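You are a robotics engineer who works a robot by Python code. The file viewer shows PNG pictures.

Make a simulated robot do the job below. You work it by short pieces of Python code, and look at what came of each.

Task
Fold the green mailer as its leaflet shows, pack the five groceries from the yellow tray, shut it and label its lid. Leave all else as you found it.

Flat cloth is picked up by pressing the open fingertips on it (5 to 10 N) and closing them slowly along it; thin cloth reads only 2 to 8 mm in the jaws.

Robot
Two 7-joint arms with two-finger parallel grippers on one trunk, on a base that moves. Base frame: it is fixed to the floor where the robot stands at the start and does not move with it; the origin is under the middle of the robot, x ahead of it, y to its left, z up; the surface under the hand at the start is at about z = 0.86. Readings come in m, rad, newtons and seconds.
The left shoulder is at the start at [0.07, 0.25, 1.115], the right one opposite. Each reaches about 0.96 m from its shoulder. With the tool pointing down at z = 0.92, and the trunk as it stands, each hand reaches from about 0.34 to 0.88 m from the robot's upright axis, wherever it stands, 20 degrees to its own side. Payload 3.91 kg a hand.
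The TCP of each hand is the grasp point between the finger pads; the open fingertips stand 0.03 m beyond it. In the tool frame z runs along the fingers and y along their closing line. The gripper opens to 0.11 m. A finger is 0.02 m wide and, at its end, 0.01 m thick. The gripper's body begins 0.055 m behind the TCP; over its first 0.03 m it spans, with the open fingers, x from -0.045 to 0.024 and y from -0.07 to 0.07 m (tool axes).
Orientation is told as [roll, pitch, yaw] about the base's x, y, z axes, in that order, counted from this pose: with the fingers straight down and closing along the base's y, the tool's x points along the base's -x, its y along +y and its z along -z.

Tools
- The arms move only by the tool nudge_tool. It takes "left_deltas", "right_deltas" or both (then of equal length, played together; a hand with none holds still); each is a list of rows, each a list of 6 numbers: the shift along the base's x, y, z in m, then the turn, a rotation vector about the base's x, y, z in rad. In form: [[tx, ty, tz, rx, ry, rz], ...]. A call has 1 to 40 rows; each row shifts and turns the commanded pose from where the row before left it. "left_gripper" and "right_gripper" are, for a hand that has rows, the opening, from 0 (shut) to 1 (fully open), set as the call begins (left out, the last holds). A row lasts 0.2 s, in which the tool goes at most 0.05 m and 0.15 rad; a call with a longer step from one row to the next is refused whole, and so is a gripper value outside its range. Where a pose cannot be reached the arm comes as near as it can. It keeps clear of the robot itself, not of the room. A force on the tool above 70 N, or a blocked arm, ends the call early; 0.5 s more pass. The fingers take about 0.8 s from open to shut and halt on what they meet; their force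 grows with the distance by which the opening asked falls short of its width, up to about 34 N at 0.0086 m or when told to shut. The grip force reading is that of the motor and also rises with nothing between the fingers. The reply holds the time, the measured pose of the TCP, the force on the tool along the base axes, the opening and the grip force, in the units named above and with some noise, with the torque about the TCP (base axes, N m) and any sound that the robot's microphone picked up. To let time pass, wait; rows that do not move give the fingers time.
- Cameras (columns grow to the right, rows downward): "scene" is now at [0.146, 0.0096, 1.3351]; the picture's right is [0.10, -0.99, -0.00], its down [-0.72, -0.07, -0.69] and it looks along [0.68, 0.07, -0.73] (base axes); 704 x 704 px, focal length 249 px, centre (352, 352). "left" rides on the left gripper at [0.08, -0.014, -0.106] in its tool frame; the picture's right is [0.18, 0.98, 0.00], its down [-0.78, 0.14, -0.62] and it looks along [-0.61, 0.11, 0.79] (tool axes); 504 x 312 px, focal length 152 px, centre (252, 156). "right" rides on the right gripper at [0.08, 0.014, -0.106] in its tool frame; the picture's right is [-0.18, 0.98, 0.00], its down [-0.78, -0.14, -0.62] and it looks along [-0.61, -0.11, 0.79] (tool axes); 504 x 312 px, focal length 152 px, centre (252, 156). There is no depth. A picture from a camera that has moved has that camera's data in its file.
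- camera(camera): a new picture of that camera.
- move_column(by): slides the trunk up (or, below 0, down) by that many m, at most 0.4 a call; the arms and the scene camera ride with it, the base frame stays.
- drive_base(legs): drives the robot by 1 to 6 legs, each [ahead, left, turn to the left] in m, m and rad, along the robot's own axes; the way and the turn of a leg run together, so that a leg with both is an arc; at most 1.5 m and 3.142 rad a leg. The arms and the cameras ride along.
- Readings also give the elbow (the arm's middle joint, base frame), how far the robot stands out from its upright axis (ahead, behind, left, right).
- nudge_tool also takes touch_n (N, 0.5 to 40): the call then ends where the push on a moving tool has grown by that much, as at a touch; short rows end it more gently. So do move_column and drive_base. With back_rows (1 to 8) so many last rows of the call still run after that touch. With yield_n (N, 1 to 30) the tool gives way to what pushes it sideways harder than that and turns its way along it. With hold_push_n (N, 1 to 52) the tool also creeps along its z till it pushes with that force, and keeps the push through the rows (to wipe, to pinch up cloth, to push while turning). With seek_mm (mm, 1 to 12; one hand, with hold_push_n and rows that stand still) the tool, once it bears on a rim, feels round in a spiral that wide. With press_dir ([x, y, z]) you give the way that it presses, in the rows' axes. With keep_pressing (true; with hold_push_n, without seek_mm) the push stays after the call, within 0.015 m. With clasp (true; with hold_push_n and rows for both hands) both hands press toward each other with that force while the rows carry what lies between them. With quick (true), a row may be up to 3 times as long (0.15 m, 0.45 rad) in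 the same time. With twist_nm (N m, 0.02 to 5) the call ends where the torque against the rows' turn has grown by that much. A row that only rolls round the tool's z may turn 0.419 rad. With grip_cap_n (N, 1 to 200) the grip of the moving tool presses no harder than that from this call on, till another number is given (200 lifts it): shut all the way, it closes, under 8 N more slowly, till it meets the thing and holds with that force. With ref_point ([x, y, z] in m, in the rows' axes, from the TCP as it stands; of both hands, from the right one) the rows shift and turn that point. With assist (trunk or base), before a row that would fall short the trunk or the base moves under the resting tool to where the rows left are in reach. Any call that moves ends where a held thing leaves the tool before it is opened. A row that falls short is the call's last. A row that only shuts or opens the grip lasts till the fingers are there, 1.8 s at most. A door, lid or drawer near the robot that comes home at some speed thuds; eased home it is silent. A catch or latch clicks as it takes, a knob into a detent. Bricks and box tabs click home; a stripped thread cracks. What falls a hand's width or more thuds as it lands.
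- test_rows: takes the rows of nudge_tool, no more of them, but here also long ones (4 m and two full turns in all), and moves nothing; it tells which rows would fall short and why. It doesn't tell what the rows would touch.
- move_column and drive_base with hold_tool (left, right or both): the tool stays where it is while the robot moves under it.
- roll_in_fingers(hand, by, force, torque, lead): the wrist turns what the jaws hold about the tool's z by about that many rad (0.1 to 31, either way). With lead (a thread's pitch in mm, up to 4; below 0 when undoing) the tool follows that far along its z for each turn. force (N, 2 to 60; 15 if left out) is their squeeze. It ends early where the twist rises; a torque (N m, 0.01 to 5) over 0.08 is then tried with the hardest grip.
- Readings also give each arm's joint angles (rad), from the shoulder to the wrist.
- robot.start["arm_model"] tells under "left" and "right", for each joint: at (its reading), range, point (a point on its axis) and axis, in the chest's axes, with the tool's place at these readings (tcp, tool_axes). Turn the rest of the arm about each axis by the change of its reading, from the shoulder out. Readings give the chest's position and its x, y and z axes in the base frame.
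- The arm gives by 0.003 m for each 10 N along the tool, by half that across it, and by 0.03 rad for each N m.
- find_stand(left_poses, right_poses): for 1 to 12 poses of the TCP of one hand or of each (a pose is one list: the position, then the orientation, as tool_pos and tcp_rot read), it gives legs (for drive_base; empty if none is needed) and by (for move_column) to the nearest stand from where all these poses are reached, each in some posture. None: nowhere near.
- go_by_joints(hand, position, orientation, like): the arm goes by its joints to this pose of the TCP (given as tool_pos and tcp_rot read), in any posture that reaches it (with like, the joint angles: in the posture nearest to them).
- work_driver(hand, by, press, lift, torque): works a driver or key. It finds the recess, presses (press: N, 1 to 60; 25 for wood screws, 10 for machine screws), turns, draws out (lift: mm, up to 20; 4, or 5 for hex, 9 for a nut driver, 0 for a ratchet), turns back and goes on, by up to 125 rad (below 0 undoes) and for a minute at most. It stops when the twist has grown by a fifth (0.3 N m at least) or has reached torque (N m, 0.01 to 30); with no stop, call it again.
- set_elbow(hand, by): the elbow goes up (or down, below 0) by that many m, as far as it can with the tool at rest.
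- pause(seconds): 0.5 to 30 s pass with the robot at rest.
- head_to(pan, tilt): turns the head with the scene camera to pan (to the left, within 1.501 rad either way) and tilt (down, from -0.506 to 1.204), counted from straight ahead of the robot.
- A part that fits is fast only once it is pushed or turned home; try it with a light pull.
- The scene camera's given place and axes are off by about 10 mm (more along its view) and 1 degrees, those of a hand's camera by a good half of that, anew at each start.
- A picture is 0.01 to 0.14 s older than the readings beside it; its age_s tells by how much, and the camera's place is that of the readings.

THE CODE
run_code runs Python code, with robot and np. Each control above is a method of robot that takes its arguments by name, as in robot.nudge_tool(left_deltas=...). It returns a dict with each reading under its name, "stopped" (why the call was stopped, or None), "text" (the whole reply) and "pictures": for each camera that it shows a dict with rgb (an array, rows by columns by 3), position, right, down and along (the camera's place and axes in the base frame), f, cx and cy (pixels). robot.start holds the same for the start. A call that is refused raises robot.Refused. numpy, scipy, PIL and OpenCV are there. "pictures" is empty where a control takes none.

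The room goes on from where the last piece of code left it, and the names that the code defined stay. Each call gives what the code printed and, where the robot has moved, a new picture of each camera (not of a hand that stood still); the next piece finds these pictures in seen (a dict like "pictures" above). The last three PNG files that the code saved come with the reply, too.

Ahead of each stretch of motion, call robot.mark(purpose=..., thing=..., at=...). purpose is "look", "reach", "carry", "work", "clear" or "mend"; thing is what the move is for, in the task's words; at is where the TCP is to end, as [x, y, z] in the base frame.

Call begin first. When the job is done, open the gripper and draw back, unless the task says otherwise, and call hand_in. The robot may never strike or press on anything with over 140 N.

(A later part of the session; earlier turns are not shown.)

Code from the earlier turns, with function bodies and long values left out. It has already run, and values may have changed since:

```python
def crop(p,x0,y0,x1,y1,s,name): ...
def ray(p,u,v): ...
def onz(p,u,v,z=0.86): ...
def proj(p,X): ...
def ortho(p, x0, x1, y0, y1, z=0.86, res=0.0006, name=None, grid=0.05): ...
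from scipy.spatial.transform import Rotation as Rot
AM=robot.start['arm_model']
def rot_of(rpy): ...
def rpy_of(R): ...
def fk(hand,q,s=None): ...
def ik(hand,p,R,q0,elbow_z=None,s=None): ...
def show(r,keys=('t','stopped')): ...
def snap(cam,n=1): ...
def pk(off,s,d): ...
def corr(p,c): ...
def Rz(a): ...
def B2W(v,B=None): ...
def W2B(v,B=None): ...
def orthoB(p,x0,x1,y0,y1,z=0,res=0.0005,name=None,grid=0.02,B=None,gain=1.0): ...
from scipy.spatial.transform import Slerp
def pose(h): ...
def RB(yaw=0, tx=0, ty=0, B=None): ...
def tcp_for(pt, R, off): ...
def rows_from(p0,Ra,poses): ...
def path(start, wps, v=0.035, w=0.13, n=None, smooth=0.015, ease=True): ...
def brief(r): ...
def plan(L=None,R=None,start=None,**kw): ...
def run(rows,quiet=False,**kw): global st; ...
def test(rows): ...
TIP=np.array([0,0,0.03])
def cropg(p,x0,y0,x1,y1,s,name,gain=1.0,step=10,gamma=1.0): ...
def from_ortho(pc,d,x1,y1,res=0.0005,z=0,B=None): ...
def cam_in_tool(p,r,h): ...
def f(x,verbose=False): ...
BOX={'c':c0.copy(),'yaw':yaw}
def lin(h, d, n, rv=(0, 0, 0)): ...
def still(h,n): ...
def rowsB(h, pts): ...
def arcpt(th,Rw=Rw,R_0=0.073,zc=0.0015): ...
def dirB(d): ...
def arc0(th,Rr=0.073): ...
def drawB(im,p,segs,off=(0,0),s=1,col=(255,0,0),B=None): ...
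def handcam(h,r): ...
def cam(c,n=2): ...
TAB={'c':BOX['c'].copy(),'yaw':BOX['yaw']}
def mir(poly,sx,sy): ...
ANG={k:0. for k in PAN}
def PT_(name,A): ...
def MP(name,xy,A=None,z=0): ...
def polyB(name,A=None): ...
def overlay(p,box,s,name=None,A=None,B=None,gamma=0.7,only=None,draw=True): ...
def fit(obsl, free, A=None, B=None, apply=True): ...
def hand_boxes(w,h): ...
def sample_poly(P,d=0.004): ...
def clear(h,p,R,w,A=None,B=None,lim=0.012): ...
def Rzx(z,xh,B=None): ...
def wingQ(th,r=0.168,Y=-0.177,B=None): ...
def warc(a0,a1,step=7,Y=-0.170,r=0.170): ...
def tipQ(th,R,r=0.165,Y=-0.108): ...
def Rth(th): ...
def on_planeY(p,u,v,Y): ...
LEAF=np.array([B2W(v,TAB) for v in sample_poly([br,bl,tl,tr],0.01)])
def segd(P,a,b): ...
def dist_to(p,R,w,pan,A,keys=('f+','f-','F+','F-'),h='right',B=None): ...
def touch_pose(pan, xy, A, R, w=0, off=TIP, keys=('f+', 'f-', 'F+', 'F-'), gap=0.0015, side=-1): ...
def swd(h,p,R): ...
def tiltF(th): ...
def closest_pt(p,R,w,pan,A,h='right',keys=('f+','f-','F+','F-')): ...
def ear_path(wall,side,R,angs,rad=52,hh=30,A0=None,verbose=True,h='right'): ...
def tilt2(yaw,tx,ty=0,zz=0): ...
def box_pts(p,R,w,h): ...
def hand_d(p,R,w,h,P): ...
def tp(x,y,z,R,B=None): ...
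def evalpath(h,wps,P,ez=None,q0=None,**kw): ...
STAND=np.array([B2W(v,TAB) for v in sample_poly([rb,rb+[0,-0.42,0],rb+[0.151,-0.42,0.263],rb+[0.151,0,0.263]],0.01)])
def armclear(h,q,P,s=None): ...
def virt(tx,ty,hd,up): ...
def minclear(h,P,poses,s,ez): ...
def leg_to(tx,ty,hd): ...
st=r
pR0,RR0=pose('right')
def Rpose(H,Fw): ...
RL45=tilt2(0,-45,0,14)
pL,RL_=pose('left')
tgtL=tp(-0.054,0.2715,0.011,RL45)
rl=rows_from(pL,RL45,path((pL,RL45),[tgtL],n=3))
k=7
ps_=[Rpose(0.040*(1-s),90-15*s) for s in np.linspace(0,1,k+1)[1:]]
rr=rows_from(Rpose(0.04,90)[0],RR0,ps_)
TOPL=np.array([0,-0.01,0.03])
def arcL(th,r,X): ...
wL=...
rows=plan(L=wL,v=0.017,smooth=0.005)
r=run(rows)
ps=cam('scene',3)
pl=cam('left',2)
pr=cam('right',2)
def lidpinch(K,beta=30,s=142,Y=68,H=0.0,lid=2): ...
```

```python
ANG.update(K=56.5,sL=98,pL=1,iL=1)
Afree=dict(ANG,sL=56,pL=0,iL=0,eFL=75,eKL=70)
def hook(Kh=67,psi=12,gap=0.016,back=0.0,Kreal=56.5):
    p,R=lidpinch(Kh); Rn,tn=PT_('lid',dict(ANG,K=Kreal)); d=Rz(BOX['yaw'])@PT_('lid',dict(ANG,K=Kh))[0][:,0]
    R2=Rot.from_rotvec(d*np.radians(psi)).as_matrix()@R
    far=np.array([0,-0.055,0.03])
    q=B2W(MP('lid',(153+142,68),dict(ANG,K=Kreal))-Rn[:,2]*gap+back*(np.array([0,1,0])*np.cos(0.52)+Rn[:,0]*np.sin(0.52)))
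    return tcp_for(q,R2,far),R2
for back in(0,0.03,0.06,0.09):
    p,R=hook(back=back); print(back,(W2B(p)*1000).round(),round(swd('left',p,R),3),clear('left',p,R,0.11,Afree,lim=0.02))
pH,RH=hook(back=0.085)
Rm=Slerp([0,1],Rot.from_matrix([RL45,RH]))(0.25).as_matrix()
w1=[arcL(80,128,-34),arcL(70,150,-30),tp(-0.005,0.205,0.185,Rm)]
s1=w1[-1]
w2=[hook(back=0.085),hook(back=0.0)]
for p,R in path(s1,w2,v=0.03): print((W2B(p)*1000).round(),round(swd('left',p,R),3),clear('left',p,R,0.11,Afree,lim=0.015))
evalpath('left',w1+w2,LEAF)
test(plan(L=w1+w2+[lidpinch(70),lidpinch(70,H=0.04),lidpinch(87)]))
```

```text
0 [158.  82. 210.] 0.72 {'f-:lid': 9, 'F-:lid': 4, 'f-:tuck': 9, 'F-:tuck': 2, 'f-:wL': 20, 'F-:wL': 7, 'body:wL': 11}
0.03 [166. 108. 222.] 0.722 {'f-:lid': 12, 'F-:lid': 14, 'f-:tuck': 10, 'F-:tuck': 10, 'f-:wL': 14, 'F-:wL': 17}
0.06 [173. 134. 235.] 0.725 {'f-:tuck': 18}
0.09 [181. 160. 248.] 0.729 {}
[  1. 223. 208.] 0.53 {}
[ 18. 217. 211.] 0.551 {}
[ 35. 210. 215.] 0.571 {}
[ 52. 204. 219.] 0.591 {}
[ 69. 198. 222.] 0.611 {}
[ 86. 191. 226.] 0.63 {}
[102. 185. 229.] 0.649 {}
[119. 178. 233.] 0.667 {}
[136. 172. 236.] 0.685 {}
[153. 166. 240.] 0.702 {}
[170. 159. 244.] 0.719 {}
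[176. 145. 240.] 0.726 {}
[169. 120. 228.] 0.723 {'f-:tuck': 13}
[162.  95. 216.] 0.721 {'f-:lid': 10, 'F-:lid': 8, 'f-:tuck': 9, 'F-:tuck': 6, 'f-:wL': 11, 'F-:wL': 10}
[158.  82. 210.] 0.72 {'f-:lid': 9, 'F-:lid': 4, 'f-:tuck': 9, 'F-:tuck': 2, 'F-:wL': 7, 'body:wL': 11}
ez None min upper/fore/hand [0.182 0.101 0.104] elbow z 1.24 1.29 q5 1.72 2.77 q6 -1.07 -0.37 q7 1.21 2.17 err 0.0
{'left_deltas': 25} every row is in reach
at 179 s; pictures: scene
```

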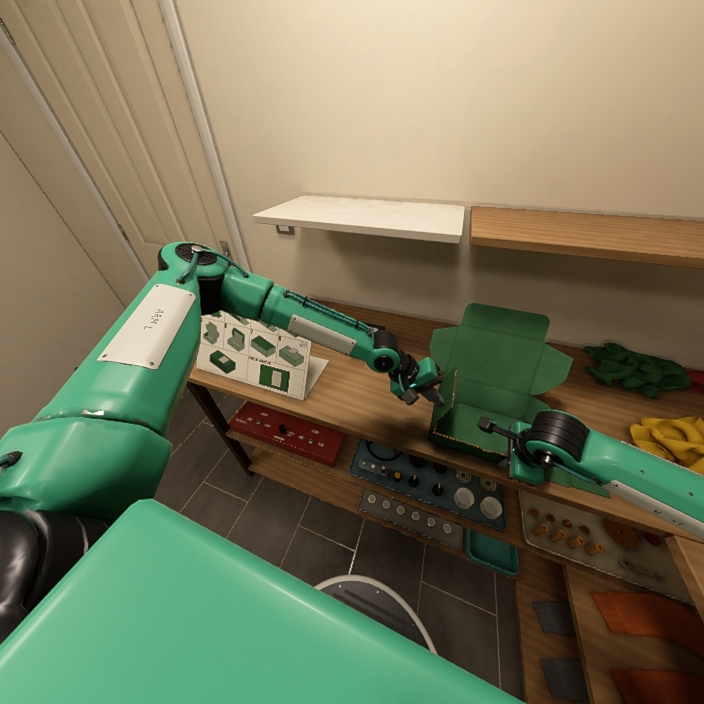

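```python
w1=[arcL(80,128,-34),arcL(70,150,-30),tp(-0.005,0.200,0.195,Rm)]
tg=hook(back=0.08,gap=0.02)
robot.mark(purpose='reach',thing='lid of the green mailer (to hold the box)',at=[float(a) for a in lidpinch(70)[0]])
r=run(plan(L=w1,v=0.025),quiet=True)
r=run(plan(L=[tg],start={'left':w1[-1]}),left_gripper=1.0)
ANG.update(sL=56,pL=0,iL=0,eFL=75,eKL=70)
ps=cam('scene',3);pl=cam('left',2)
overlay(ps,(340,280,660,520),3,'a.png');overlay(pl,(0,0,504,312),2,'b.png')
```

```text
t=183.7 stopped=None
 left: B=[181.2 150.  241.1] rpy=[ 33.2  50.4 140.5] F_B=[ 1.1  0.9 -1.1] T_B=[-0.   -0.01  0.02] w=0.1101 g=0.0 elb=[0.34 0.37 1.22]
 right: B=[-93.4 -56.4  47.4] rpy=[ 15.1  -0.1 -79. ] F_B=[-2.3  0.9 10.8] T_B=[-0.11 -0.09 -0.16] w=0.0025 g=34.0 elb=[ 0.37 -0.52  1.13]
 >> left joints allow a turn about the tool's z of: [5.411, -0.873] | stops so far: 1, the hardest at 103 N
at 184 s; pictures: scene, left, a.png, b.png
```

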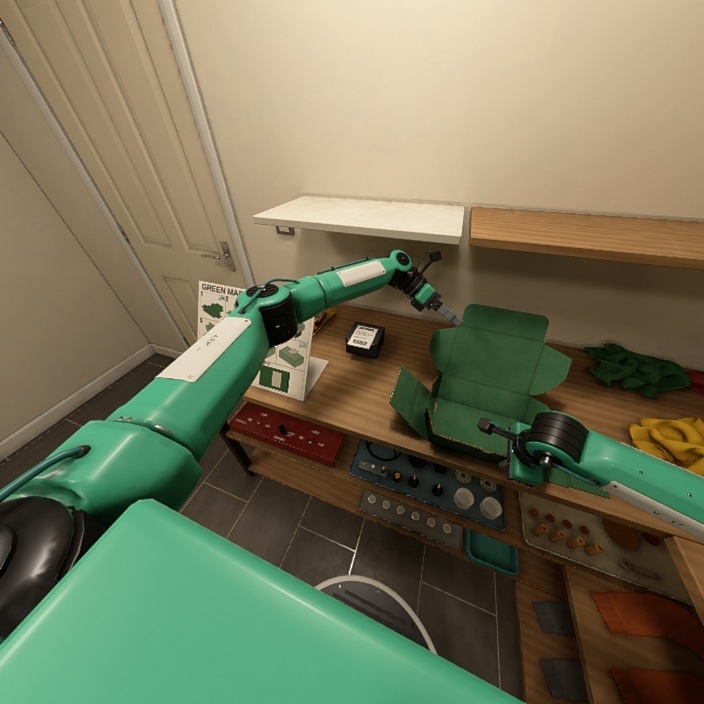

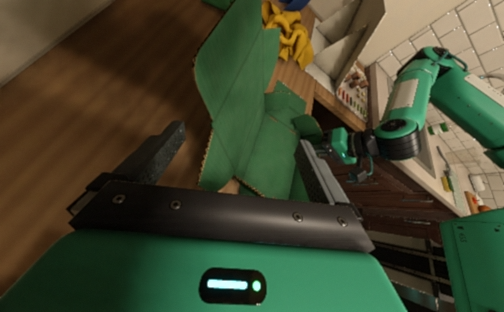

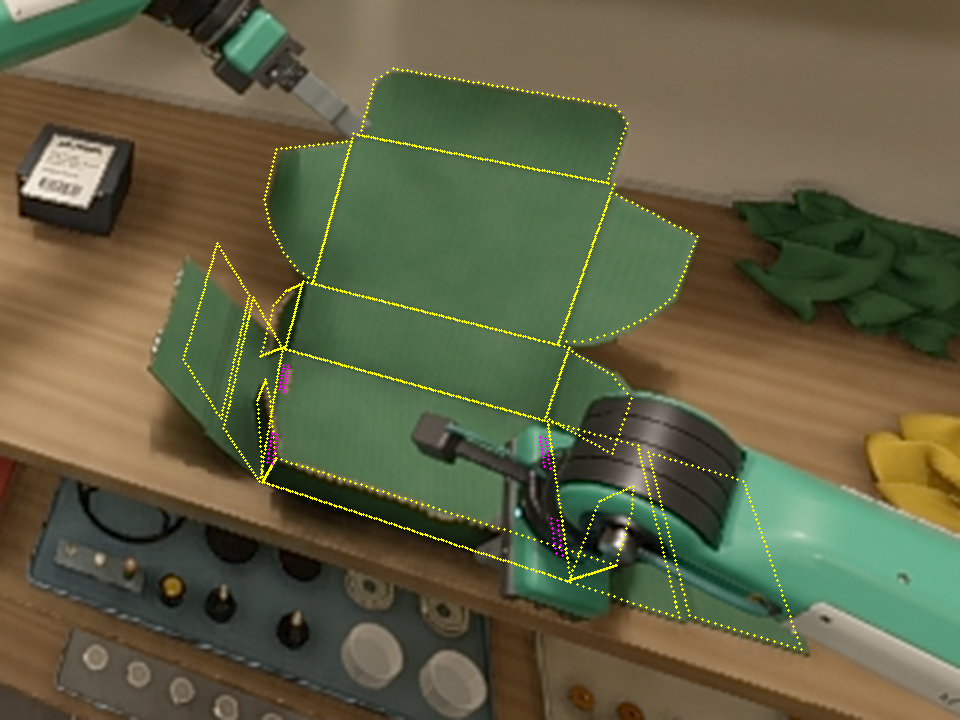

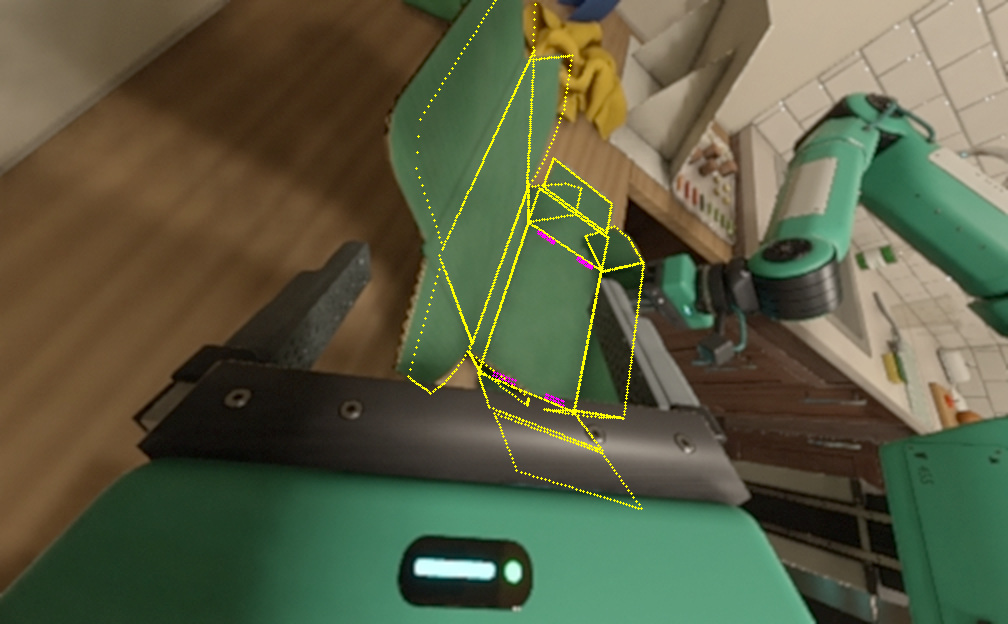

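```python
im=cropg(pl,170,0,340,215,5,'a.png',gamma=0.7)
A_,B_=fit([(pl,(0,0),2,[('wL',(279,177),(398,372)),('lid',(308,111),(424,247)),('tuck',(362,105),(389,152)),('K',(153,120.5),(478,362))]),
 (ps,(340,280),3,[('iL',(-72.5,277.5),(151,368)),('iL',(72.5,277.5),(187,257)),('wR',(279,-177),(698,238)),('wL',(279,177),(277,150)),('iR',(-72.5,-277.5),(808,652)),('base',(-79,123),(264,482))])],['K','lid','tuck','sL','pose'],apply=False)
```

```text
res [ 0.4 -2.   0.3  0.3 -0.4  3.4  0.2 -5.1 -0.7 -0.6  0.1 -1.1  0.3 -1.1  1.1 -0.1 -1.3 -0.1 -0.9 -0.7]
{'K': np.float64(64.6), 'lid': np.float64(-13.6), 'tuck': np.float64(2.5), 'sL': np.float64(41.9)} pose in table frame [-59.3 -86.8   0. ] -1.45
at 184 s; pictures: a.png
```

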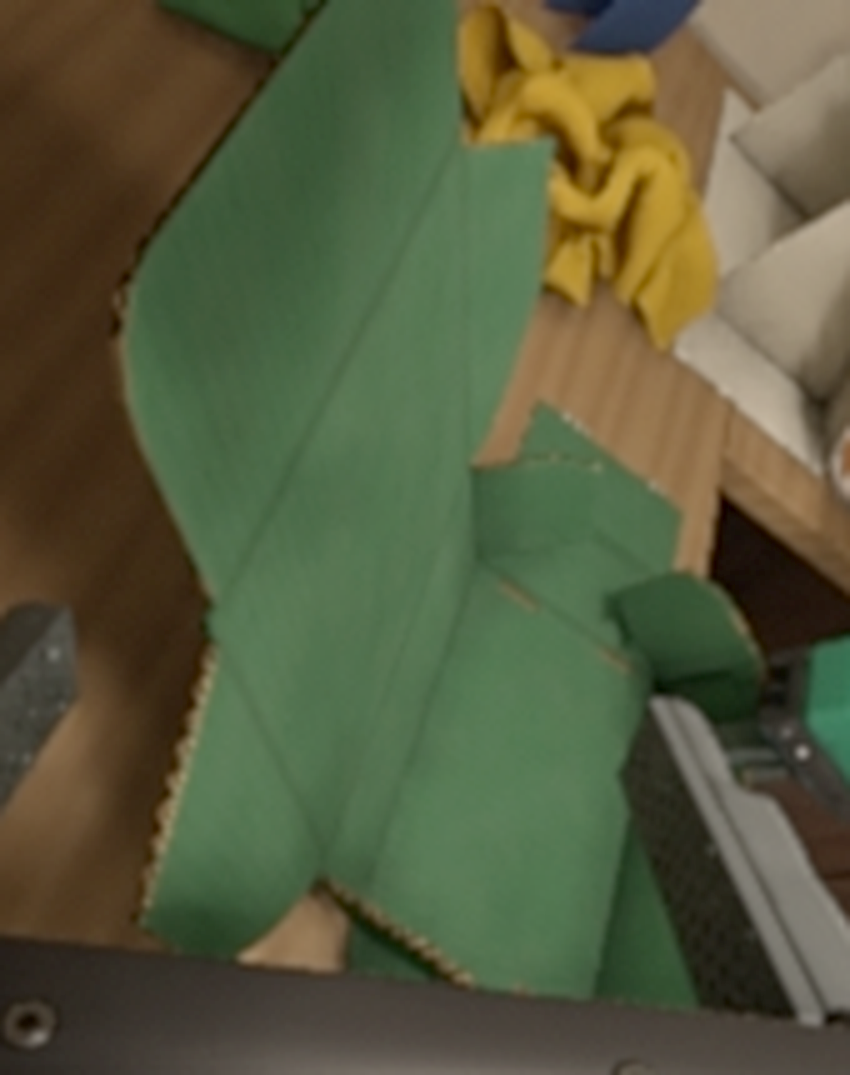

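```python
obs=[(pl,(170,0),5,[('wL',(279,177),(147,920)),('lid',(308,111),(212,625)),('lid',(153,111),(322,878)),('lid',(308,-111),(463,145)),('wR',(279,-177),(552,142)),('lid',(153,-111),(472,468)),('base',(79,-120.5),(482,562)),('base',(79,120.5),(372,895)),('iR',(72.5,-277.5),(541,402)),('iR',(-72.5,-277.5),(682,515))]),
 (ps,(340,280),3,[('iL',(-72.5,277.5),(151,368)),('iL',(72.5,277.5),(187,257)),('wR',(279,-177),(698,238)),('wL',(279,177),(277,150)),('iR',(-72.5,-277.5),(808,652)),('base',(-79,123),(264,482))])]
A_,B_=fit(obs,['K','lid','sL','wR','pose'],apply=False)
A_,B_=fit(obs,['K','sL','wR','pose'],A=dict(ANG,lid=0),apply=False)
```

```text
res [-0.5  0.5  0.7  0.4  1.6 -4.8 -0.3 -3.1  0.4 -1.  -1.   1.8 -0.7 -0.3 -3.   6.   0.2 -0.7  0.7 -0.5 -0.1  1.1  0.5 -0.  -1.   0.1  0.7  0.6 -0.3  2.1 -1.
  1.4]
{'K': np.float64(52.2), 'lid': np.float64(3.1), 'sL': np.float64(43.3), 'wR': np.float64(19.6)} pose in table frame [-65.1 -86.9   0. ] -1.24
res [-0.4  0.6  0.4  0.3  2.6 -4.5 -0.5 -3.3  0.4 -1.3 -0.1  1.9 -0.7 -0.3 -3.2  6.   0.1 -0.7  0.6 -0.5 -0.2  0.9  0.5 -0.1 -0.9 -0.1  0.7  0.5 -0.4  2.  -1.1
  1.3]
{'K': np.float64(54.3), 'sL': np.float64(43.2), 'wR': np.float64(19.4)} pose in table frame [-64.7 -86.7   0. ] -1.26
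at 184 s; pictures: none, as the robot has not moved
```

```python
BOX['c']=B2W([-0.003,-0.001,0]); ANG.update(K=54.5,lid=0,sL=43,wR=21)
def lidpinch(K,beta=30,s=142,Y=68,H=0.0,lid=0):
    A=dict(ANG,K=K,lid=lid,base=0); Rn,tn=PT_('lid',A)
    b=np.radians(beta); z=-(np.array([0,1,0])*np.cos(b)+Rn[:,0]*np.sin(b)); R=Rzx(z,Rn[:,0])
    return tcp_for(B2W(MP('lid',(153+s,Y),A)+[0,0,H]),R,TIP),R
w3=[hook(Kh=66,psi=8,gap=0.016,back=0.02,Kreal=54.5),lidpinch(69)]
for p,R in path(pose('left'),w3,v=0.02): print((W2B(p)*1000).round(),round(swd('left',p,R),3),clear('left',p,R,0.11,ANG,lim=0.012))
rows=plan(L=w3,v=0.02); test(rows)
```

```text
[183. 143. 236.] 0.733 {}
[180. 126. 226.] 0.738 {'f-:tuck': 10}
[176. 110. 217.] 0.743 {'f-:lid': 11, 'f-:tuck': 8, 'F-:tuck': 7}
[168.  98. 214.] 0.748 {'f-:lid': 4, 'F-:lid': 3, 'f-:tuck': 1, 'F-:tuck': -1, 'f-:wL': 11, 'F-:wL': 9}
[162.  94. 216.] 0.75 {'f-:lid': -2, 'F-:lid': -1, 'f-:tuck': -5, 'F-:tuck': -7, 'F-:wL': 11}
{'left_deltas': 5} every row is in reach
at 184 s; pictures: scene
```

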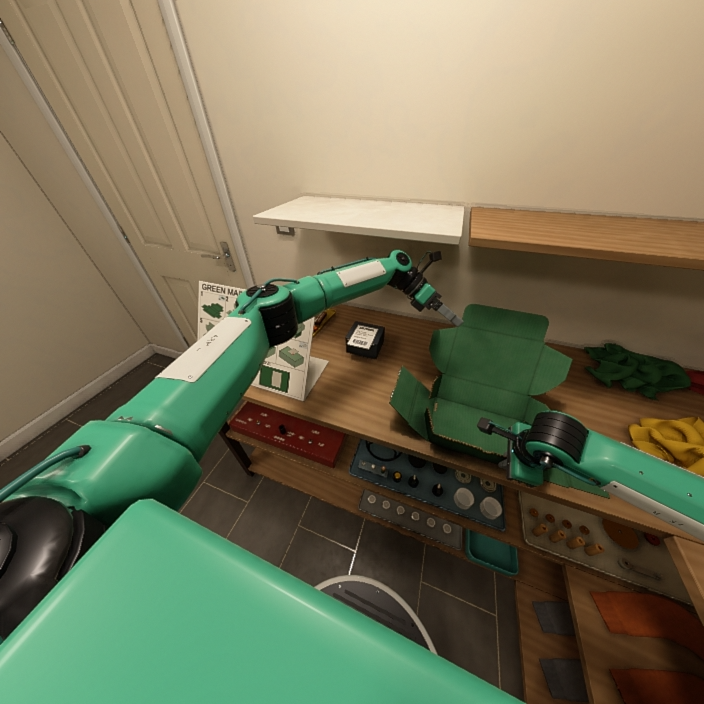

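```python
r=run(rows,quiet=True)
r=run(still('left',5),left_gripper=0.0); print(r['left_mean force'])
ANG.update(K=69)
ps=cam('scene',3);pl=cam('left',2);pr=cam('right',2)
overlay(ps,(340,230,660,520),3,'a.png');overlay(pl,(0,0,504,312),2,'b.png');overlay(pr,(0,0,504,312),2,'c.png')
```

```text
t=187.9 stopped=None
 left: B=[161.4  95.9 215.1] rpy=[ 37.5  54.4 133.3] F_B=[2.2 0.4 2.8] T_B=[ 0.55 -0.26 -0.19] w=0.0027 g=33.8 elb=[0.35 0.31 1.19]
 right: B=[-90.4 -55.6  47.4] rpy=[ 15.2   0.  -78.8] F_B=[-0.7 -0.7 11.5] T_B=[-0.14 -0.06 -0.23] w=0.0025 g=33.9 elb=[ 0.37 -0.52  1.13]
 >> left joints allow a turn about the tool's z of: [5.061, -1.047] | stops so far: 1, the hardest at 103 N
[0.61, 0.83, 0.11]
at 188 s; pictures: scene, left, a.png, b.png, c.png
```

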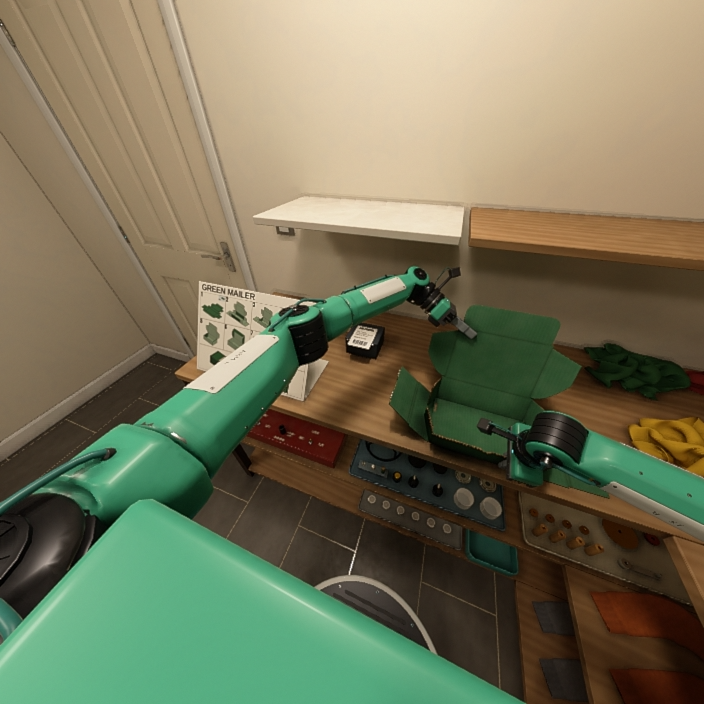

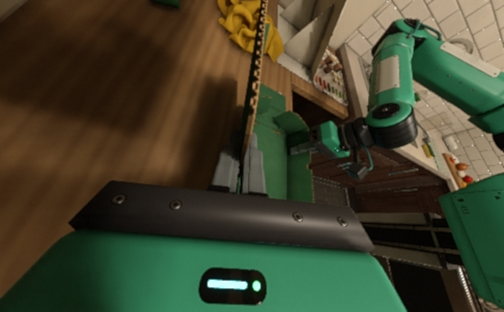

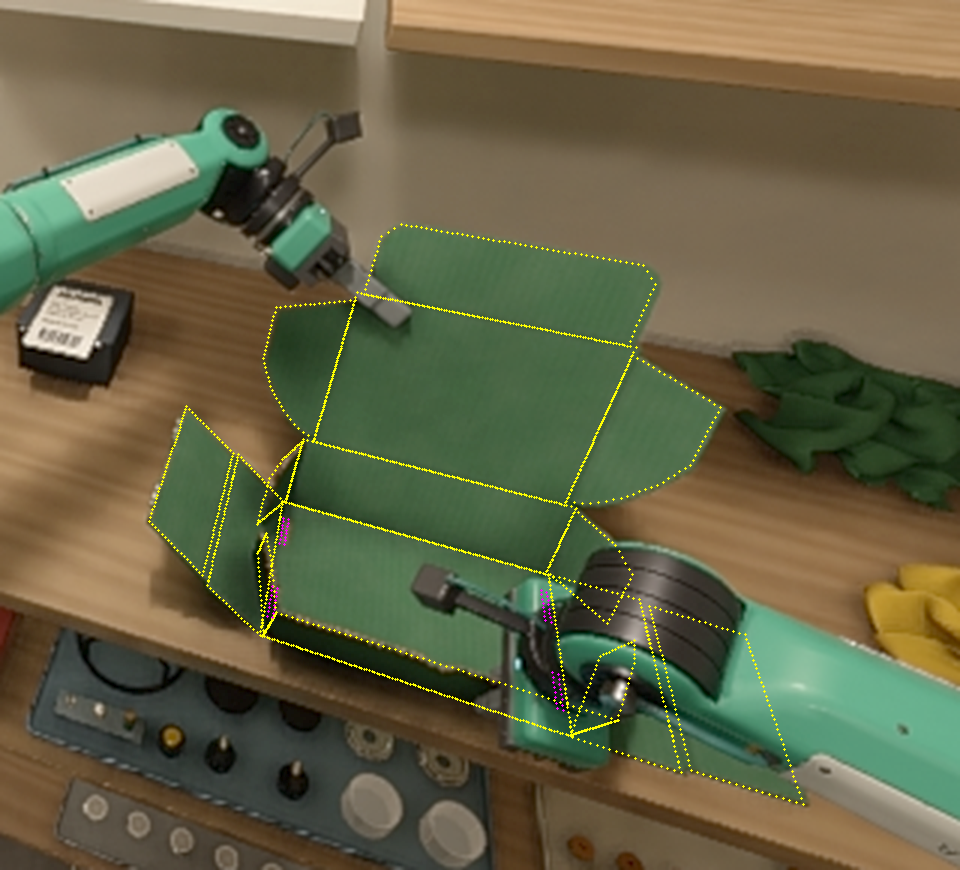

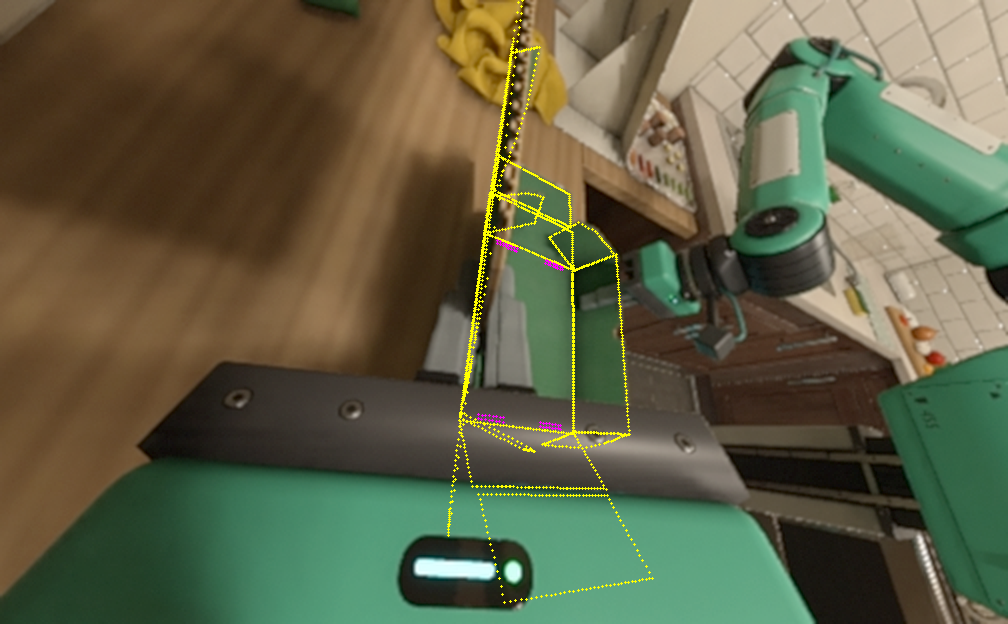

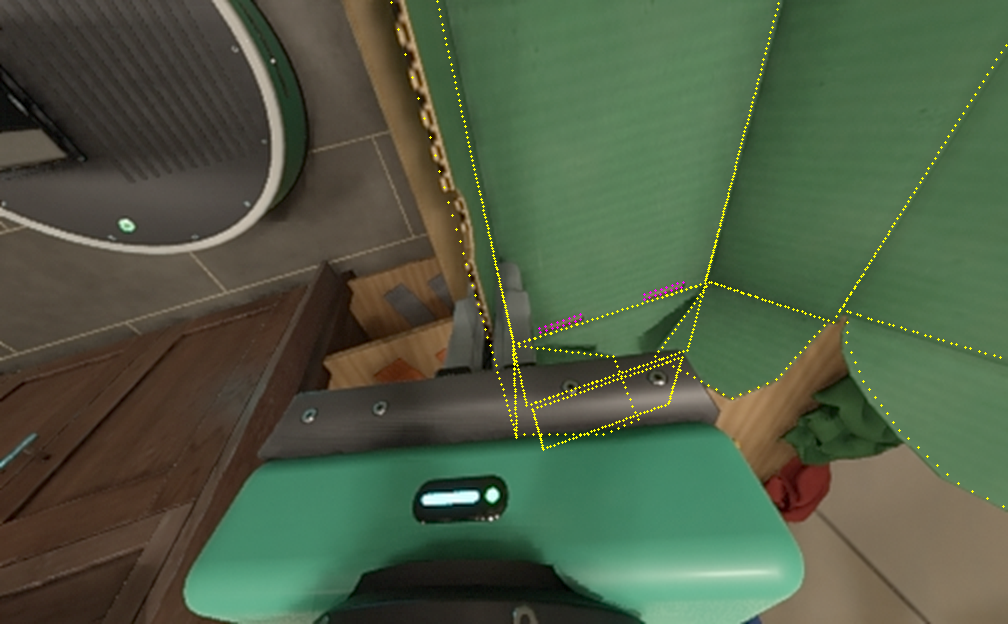

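```python
print('R elbow table',W2B(st['right_elbow'],TAB).round(3),'shoulder',W2B(fk('right',st['right_joint angles'])[2][1],TAB).round(3), 'box',W2B(BOX['c'],TAB).round(4))
print(W2B(STAND.min(0),TAB),np.array([W2B(p,TAB) for p in STAND]).min(0),np.array([W2B(p,TAB) for p in STAND]).max(0))
for dY in(0.05,0.08,0.11):
  B2=dict(BOX,c=B2W([0,dY,0]))
  for al,zz in((45,-10),(38,-10),(38,0),(32,-10)):
    Rr=tilt2(0,al,0,zz)
    w=[(pose('right')[0]+[0,0,0.1],pose('right')[1]),tp(0.0,-0.28,0.12,Rr,B2),tp(0.045,-0.297,0.011,Rr,B2)]
    print(dY,al,zz,end=' ');evalpath('right',w,STAND)
```

```text
R elbow table [-0.357 -0.476  0.266] shoulder [-0.602 -0.182  0.389] box [-0.063  -0.0859  0.    ]
[-0.3775 -0.9293 -0.0019] [-0.2904 -0.9482 -0.0019] [-0.1394 -0.5282  0.2611]
0.05 45 -10 ez None min upper/fore/hand [ 0.131 -0.015  0.009] elbow z 1.04 1.19 q5 -2.18 -1.01 q6 0.94 1.53 q7 -3.0 -0.33 err 0.0
0.05 38 -10 ez None min upper/fore/hand [ 0.131 -0.007  0.025] elbow z 1.13 1.19 q5 -2.18 -1.14 q6 1.03 1.53 q7 -2.99 -0.33 err 0.0
0.05 38 0 ez None min upper/fore/hand [0.131 0.001 0.041] elbow z 1.05 1.19 q5 -2.18 -1.12 q6 1.07 1.59 q7 -3.0 -0.33 err 0.0122
0.05 32 -10 ez None min upper/fore/hand [0.131 0.005 0.043] elbow z 1.14 1.19 q5 -2.18 -1.25 q6 1.1 1.53 q7 -2.89 -0.33 err 0.0
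0.08 45 -10 ez None min upper/fore/hand [0.131 0.001 0.033] elbow z 1.1 1.19 q5 -2.18 -1.04 q6 0.94 1.53 q7 -3.0 -0.33 err 0.0
0.08 38 -10 ez None min upper/fore/hand [0.131 0.012 0.053] elbow z 1.13 1.19 q5 -2.18 -1.17 q6 1.03 1.53 q7 -2.92 -0.33 err 0.0
0.08 38 0 ez None min upper/fore/hand [0.127 0.017 0.058] elbow z 1.04 1.19 q5 -2.18 -1.14 q6 1.07 1.54 q7 -3.0 -0.33 err 0.0043
0.08 32 -10 ez None min upper/fore/hand [0.131 0.023 0.07 ] elbow z 1.14 1.19 q5 -2.18 -1.28 q6 1.1 1.53 q7 -2.82 -0.33 err 0.0
0.11 45 -10 ez None min upper/fore/hand [0.131 0.018 0.062] elbow z 1.11 1.19 q5 -2.18 -1.07 q6 0.94 1.53 q7 -2.97 -0.33 err 0.0
0.11 38 -10 ez None min upper/fore/hand [0.131 0.03  0.082] elbow z 1.12 1.19 q5 -2.18 -1.2 q6 1.03 1.53 q7 -2.85 -0.33 err 0.0
0.11 38 0 ez None min upper/fore/hand [0.131 0.031 0.082] elbow z 1.09 1.18 q5 -2.18 -1.17 q6 1.07 1.53 q7 -3.0 -0.33 err 0.0
0.11 32 -10 ez None min upper/fore/hand [0.131 0.041 0.099] elbow z 1.13 1.19 q5 -2.18 -1.31 q6 1.11 1.53 q7 -2.75 -0.33 err 0.0
at 188 s; pictures: none, as the robot has not moved
```

```python
im=orthoB(ps,-0.3,0.45,-0.7,0.5,z=0.0,res=0.001,name='a.png',grid=0.1,B=TAB)
```

```text
at 188 s; pictures: a.png
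```

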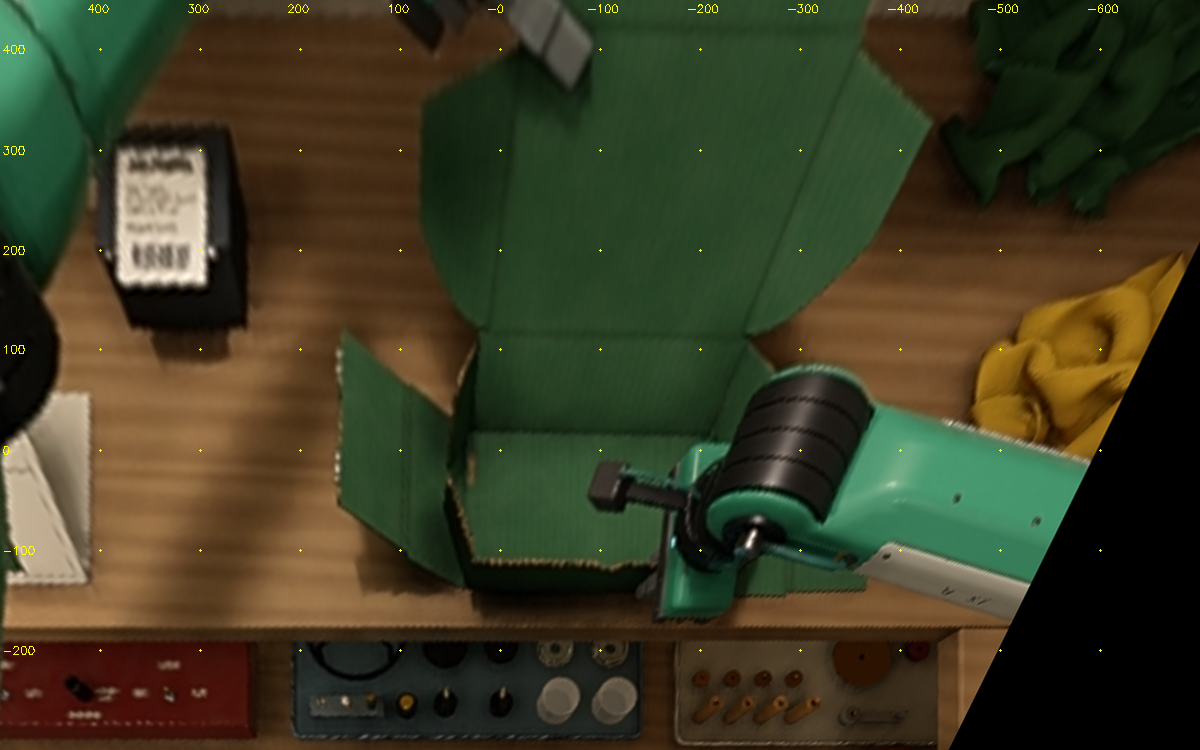

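```python
BOX0=dict(BOX); Lcmd=lidpinch(69)
BOX1=dict(c=B2W([0,0.125,0]),yaw=BOX['yaw'])
def inB(B,f,*a,**k):
    old=dict(BOX); BOX.update(B)
    try: return f(*a,**k)
    finally: BOX.update(old)
RR38=tilt2(0,38,0,-18)
pR,RRc=pose('right')
up=(pR-RRc[:,2]*0.078,RRc)
Rm=Slerp([0,1],Rot.from_matrix([RRc,RR38]))
wR=[tp(-0.055,-0.245,0.115,Rm(0.45).as_matrix(),BOX1),tp(0.02,-0.305,0.075,Rm(0.85).as_matrix(),BOX1),tp(0.052,-0.303,0.030,RR38,BOX1),tp(0.053,-0.297,0.0105,RR38,BOX1)]
wL=[inB(dict(BOX,c=B2W([0,0.03,0])),lidpinch,73,H=0.02),inB(BOX1,lidpinch,78,H=0.045)]
evalpath('right',[up]+wR,STAND);evalpath('right',[up]+wR,STAND,ez=1.2);evalpath('left',wL,LEAF)
rowsR=plan(R=wR,start={'right':up}); n=len(rowsR['right_deltas']); k=n-3
rl=rows_from(*Lcmd,path(Lcmd,wL,n=k))+[[0.]*6]*3
rows=dict(rowsR,left_deltas=rl); print(n)
t0=plan(R=[up],v=0.03); test({'right_deltas':t0['right_deltas']+rows['right_deltas'],'left_deltas':[[0.]*6]*len(t0['right_deltas'])+rl})
PL=path(Lcmd,wL,n=k)+[wL[-1]]*3
for (p,R),(pl_,_) in zip(path(up,wR),PL):
    s=np.clip(W2B(pl_)[1]-W2B(Lcmd[0])[1],0,0.125); Bt=dict(BOX,c=B2W([0,s,0])); H=min(0.045,s/0.03*0.02 if s<0.03 else 0.02+(s-0.03)/0.095*0.025); a=np.degrees(np.arcsin(H/0.158))
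    At=dict(ANG,base=a,piv=-0.079,K=69+9*s/0.125-a)
    print((W2B(p+R@TIP,Bt)*1000).round(),round(s,3),clear('right',p,R,0.01,At,Bt,lim=0.015))
```

```text
ez None min upper/fore/hand [0.132 0.041 0.089] elbow z 1.13 1.19 q5 -2.18 -1.26 q6 0.94 1.51 q7 -2.67 -0.31 err 0.0
ez 1.2 min upper/fore/hand [0.144 0.042 0.089] elbow z 1.2 1.2 q5 -2.11 -0.92 q6 0.78 1.41 q7 -2.8 -0.22 err 0.0
ez None min upper/fore/hand [0.161 0.066 0.104] elbow z 1.19 1.21 q5 2.39 2.42 q6 -1.27 -1.22 q7 2.09 2.12 err 0.0
12
{'right_deltas': 16, 'left_deltas': 16} every row is in reach
[-98. -69.  96.] 0.006 {}
[-87. -96. 101.] 0.019 {}
[ -76. -124.  105.] 0.033 {}
[ -66. -154.  110.] 0.049 {}
[ -56. -184.  113.] 0.066 {}
[ -39. -216.  106.] 0.083 {}
[ -20. -247.   97.] 0.1 {}
[  -2. -278.   87.] 0.117 {}
[  16. -301.   77.] 0.125 {}
[  35. -304.   54.] 0.125 {}
[  51. -301.   26.] 0.125 {'f+:iR': 10}
[  53. -297.   10.] 0.125 {'f+:iR': 14, 'f-:table': 3}
at 188 s; pictures: scene
```

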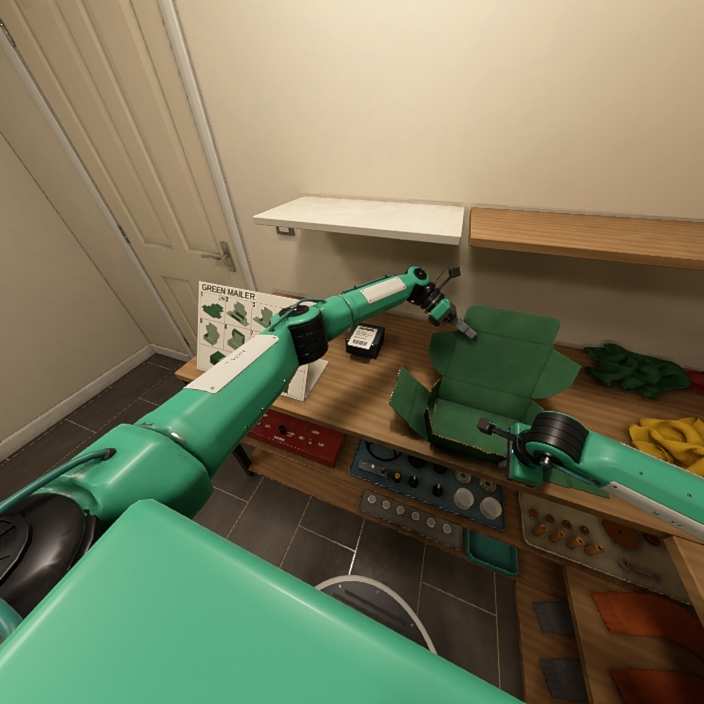

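```python
robot.mark(purpose='reach',thing='right side wall of the green mailer',at=[float(a) for a in wR[-1][0]])
t0=plan(R=[up],v=0.03)
r=run({'right_deltas':[[0.]*6]*2+t0['right_deltas']},right_gripper=0.2)
print(r['right_gripper_width'])
pn,Rn_=pose('right')
rowsR=plan(R=wR); n=len(rowsR['right_deltas']); k=n-3
rl=rows_from(*Lcmd,path(Lcmd,wL,n=k))+[[0.]*6]*3
if W2B(pn)[2]>0.112 and abs(np.array(r['right_ft_force'])).max()<3:
    r=run(dict(rowsR,left_deltas=rl),right_gripper=0.0)
    BOX.update(BOX1); Lcmd=wL[-1]
    ANG.update(base=16.5,piv=-0.079,K=61.5,F=77)
brief(st)
ps=cam('scene',3);pr=cam('right',2)
overlay(ps,(300,230,620,520),3,'a.png');overlay(pr,(0,0,504,312),2,'c.png')
```

```text
t=190.4 stopped=None
 left: B=[161.7  92.2 215. ] rpy=[ 38.   54.1 133.7] F_B=[-0.3 -0.   0.5] T_B=[ 0.03 -0.04  0.01] w=0.0027 g=34.3 elb=[0.35 0.31 1.19]
 right: B=[-110.2  -52.7  117.2] rpy=[ 15.1   0.  -78.8] F_B=[-0.7 -0.5  0.7] T_B=[ 0.04 -0.01 -0.01] w=0.0213 g=0.0 elb=[ 0.37 -0.53  1.16]
 >> right joints allow a turn about the tool's z of: [3.665, -2.793] | stops so far: 1, the hardest at 103 N
0.0213
t=193.9 stopped=None
 left: B=[126.4 218.3 270.1] rpy=[ 23.9  57.8 122.2] F_B=[ 0.1 -0.  -0.6] T_B=[-0.01 -0.02  0.03] w=0.0027 g=34.2 elb=[0.29 0.45 1.21]
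 right: B=[  45.9 -189.8   35.6] rpy=[38.   0.  -6.8] F_B=[ 0.2 -0.5 -0.6] T_B=[-0.02 -0.02 -0.01] w=0.0001 g=26.8 elb=[ 0.33 -0.56  1.13]
 >> left joints allow a turn about the tool's z of: [5.236, -1.047] | right joints allow a turn about the tool's z of: [6.283, -0.349] | stops so far: 1, the hardest at 103 N
t=193.9 stopped=None
 left: B=[126.4  93.3 270.1] rpy=[ 23.9  57.8 122.2] F_B=[ 0.1 -0.  -0.6] T_B=[-0.01 -0.02  0.03] w=0.0027 g=34.2 elb=[0.29 0.45 1.21]
 right: B=[  45.9 -314.8   35.6] rpy=[38.   0.  -6.8] F_B=[ 0.2 -0.5 -0.6] T_B=[-0.02 -0.02 -0.01] w=0.0001 g=26.8 elb=[ 0.33 -0.56  1.13]
 >> left joints allow a turn about the tool's z of: [5.236, -1.047] | right joints allow a turn about the tool's z of: [6.283, -0.349] | stops so far: 1, the hardest at 103 N
at 194 s; pictures: scene, right, left, a.png, c.png
```

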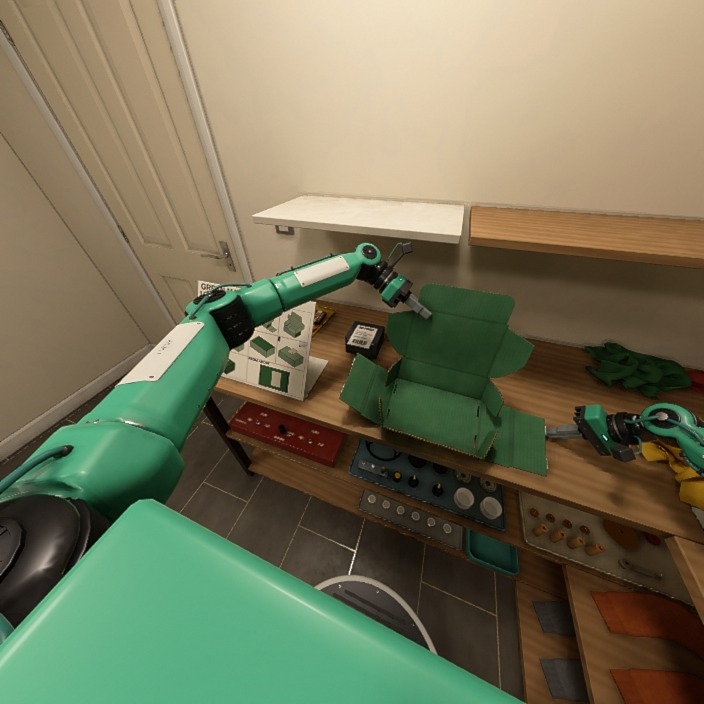

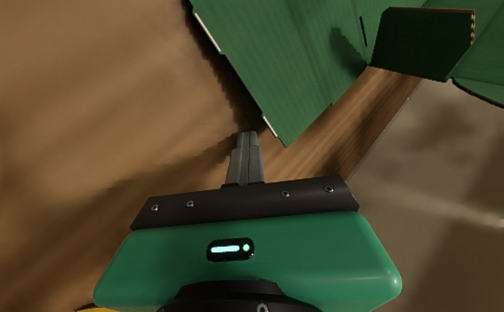

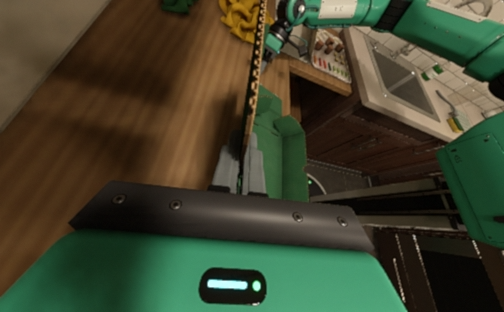

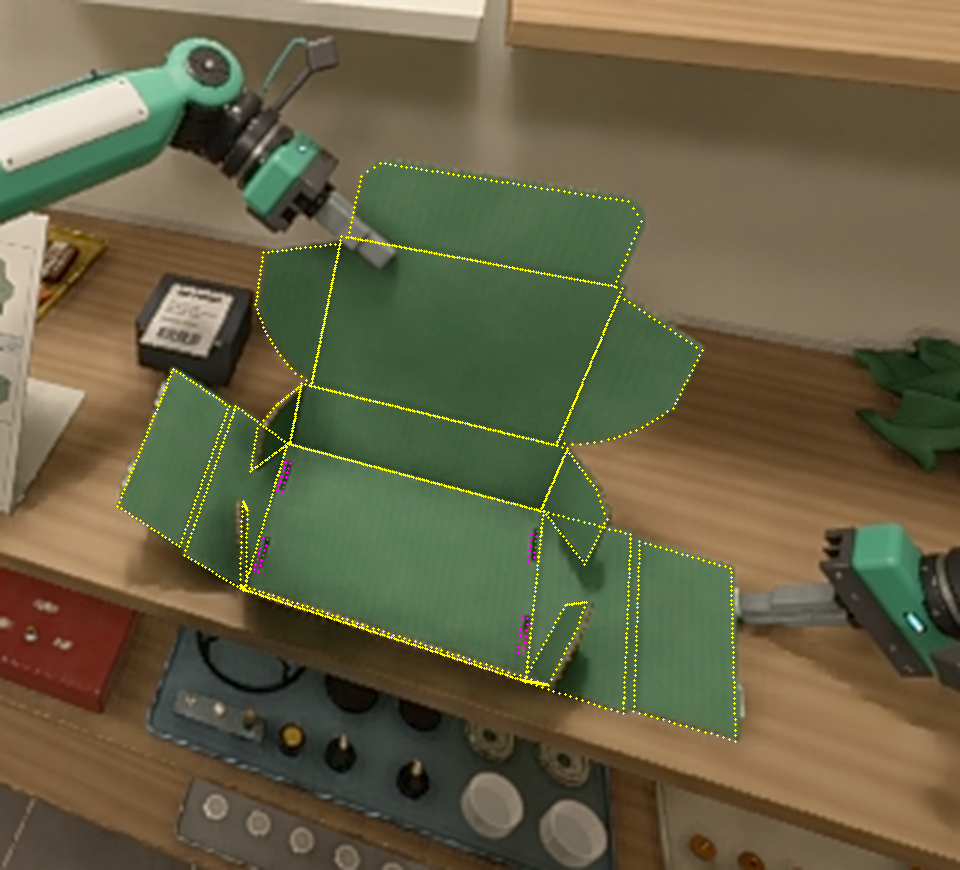

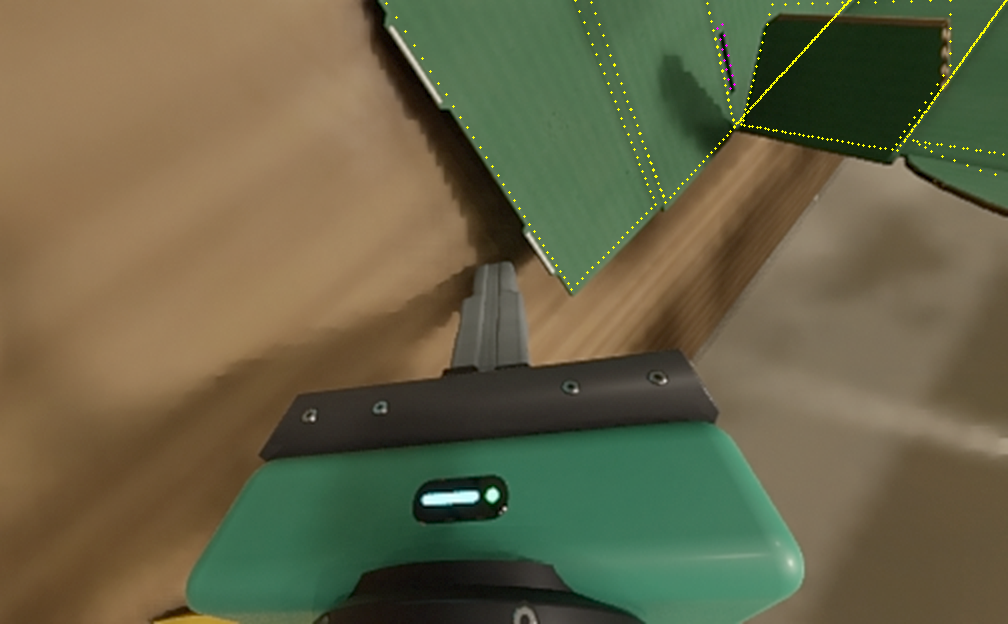

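```python
pR,_=pose('right')
tgtR=tp(0.053,-0.271,0.0108,RR38)
rr=rows_from(pR,RR38,path((pR,RR38),[tgtR],n=3))
Lnew=lidpinch(72,H=-0.0005); k=6
rl=rows_from(*Lcmd,path(Lcmd,[Lnew],n=k))
robot.mark(purpose='work',thing='right side wall of the green mailer',at=[float(a) for a in tgtR[0]])
r=run({'right_deltas':rr+[[0.]*6]*k,'left_deltas':[[0.]*6]*3+rl}); Lcmd=Lnew
ANG.update(base=0,K=72,F=74,sR=10,pR=2,iR=2)
ps=cam('scene',3);pr=cam('right',2)
overlay(ps,(300,230,620,520),3,'a.png');overlay(pr,(0,0,504,312),2,'c.png')
```

```text
t=196.1 stopped=None
 left: B=[150.2  96.  220.2] rpy=[ 33.1  55.5 129.4] F_B=[1.8 3.2 2. ] T_B=[ 0.04 -0.08 -0.01] w=0.0027 g=33.9 elb=[0.31 0.41 1.19]
 right: B=[  49.4 -290.8   33.6] rpy=[38.   0.  -6.8] F_B=[-0.9 -2.5 -0.1] T_B=[ 0.   -0.03  0.  ] w=0.0001 g=26.6 elb=[ 0.34 -0.55  1.13]
 >> left joints allow a turn about the tool's z of: [5.061, -1.047] | right joints allow a turn about the tool's z of: [6.109, -0.349] | stops so far: 1, the hardest at 103 N
at 196 s; pictures: scene, right, left, a.png, c.png
```

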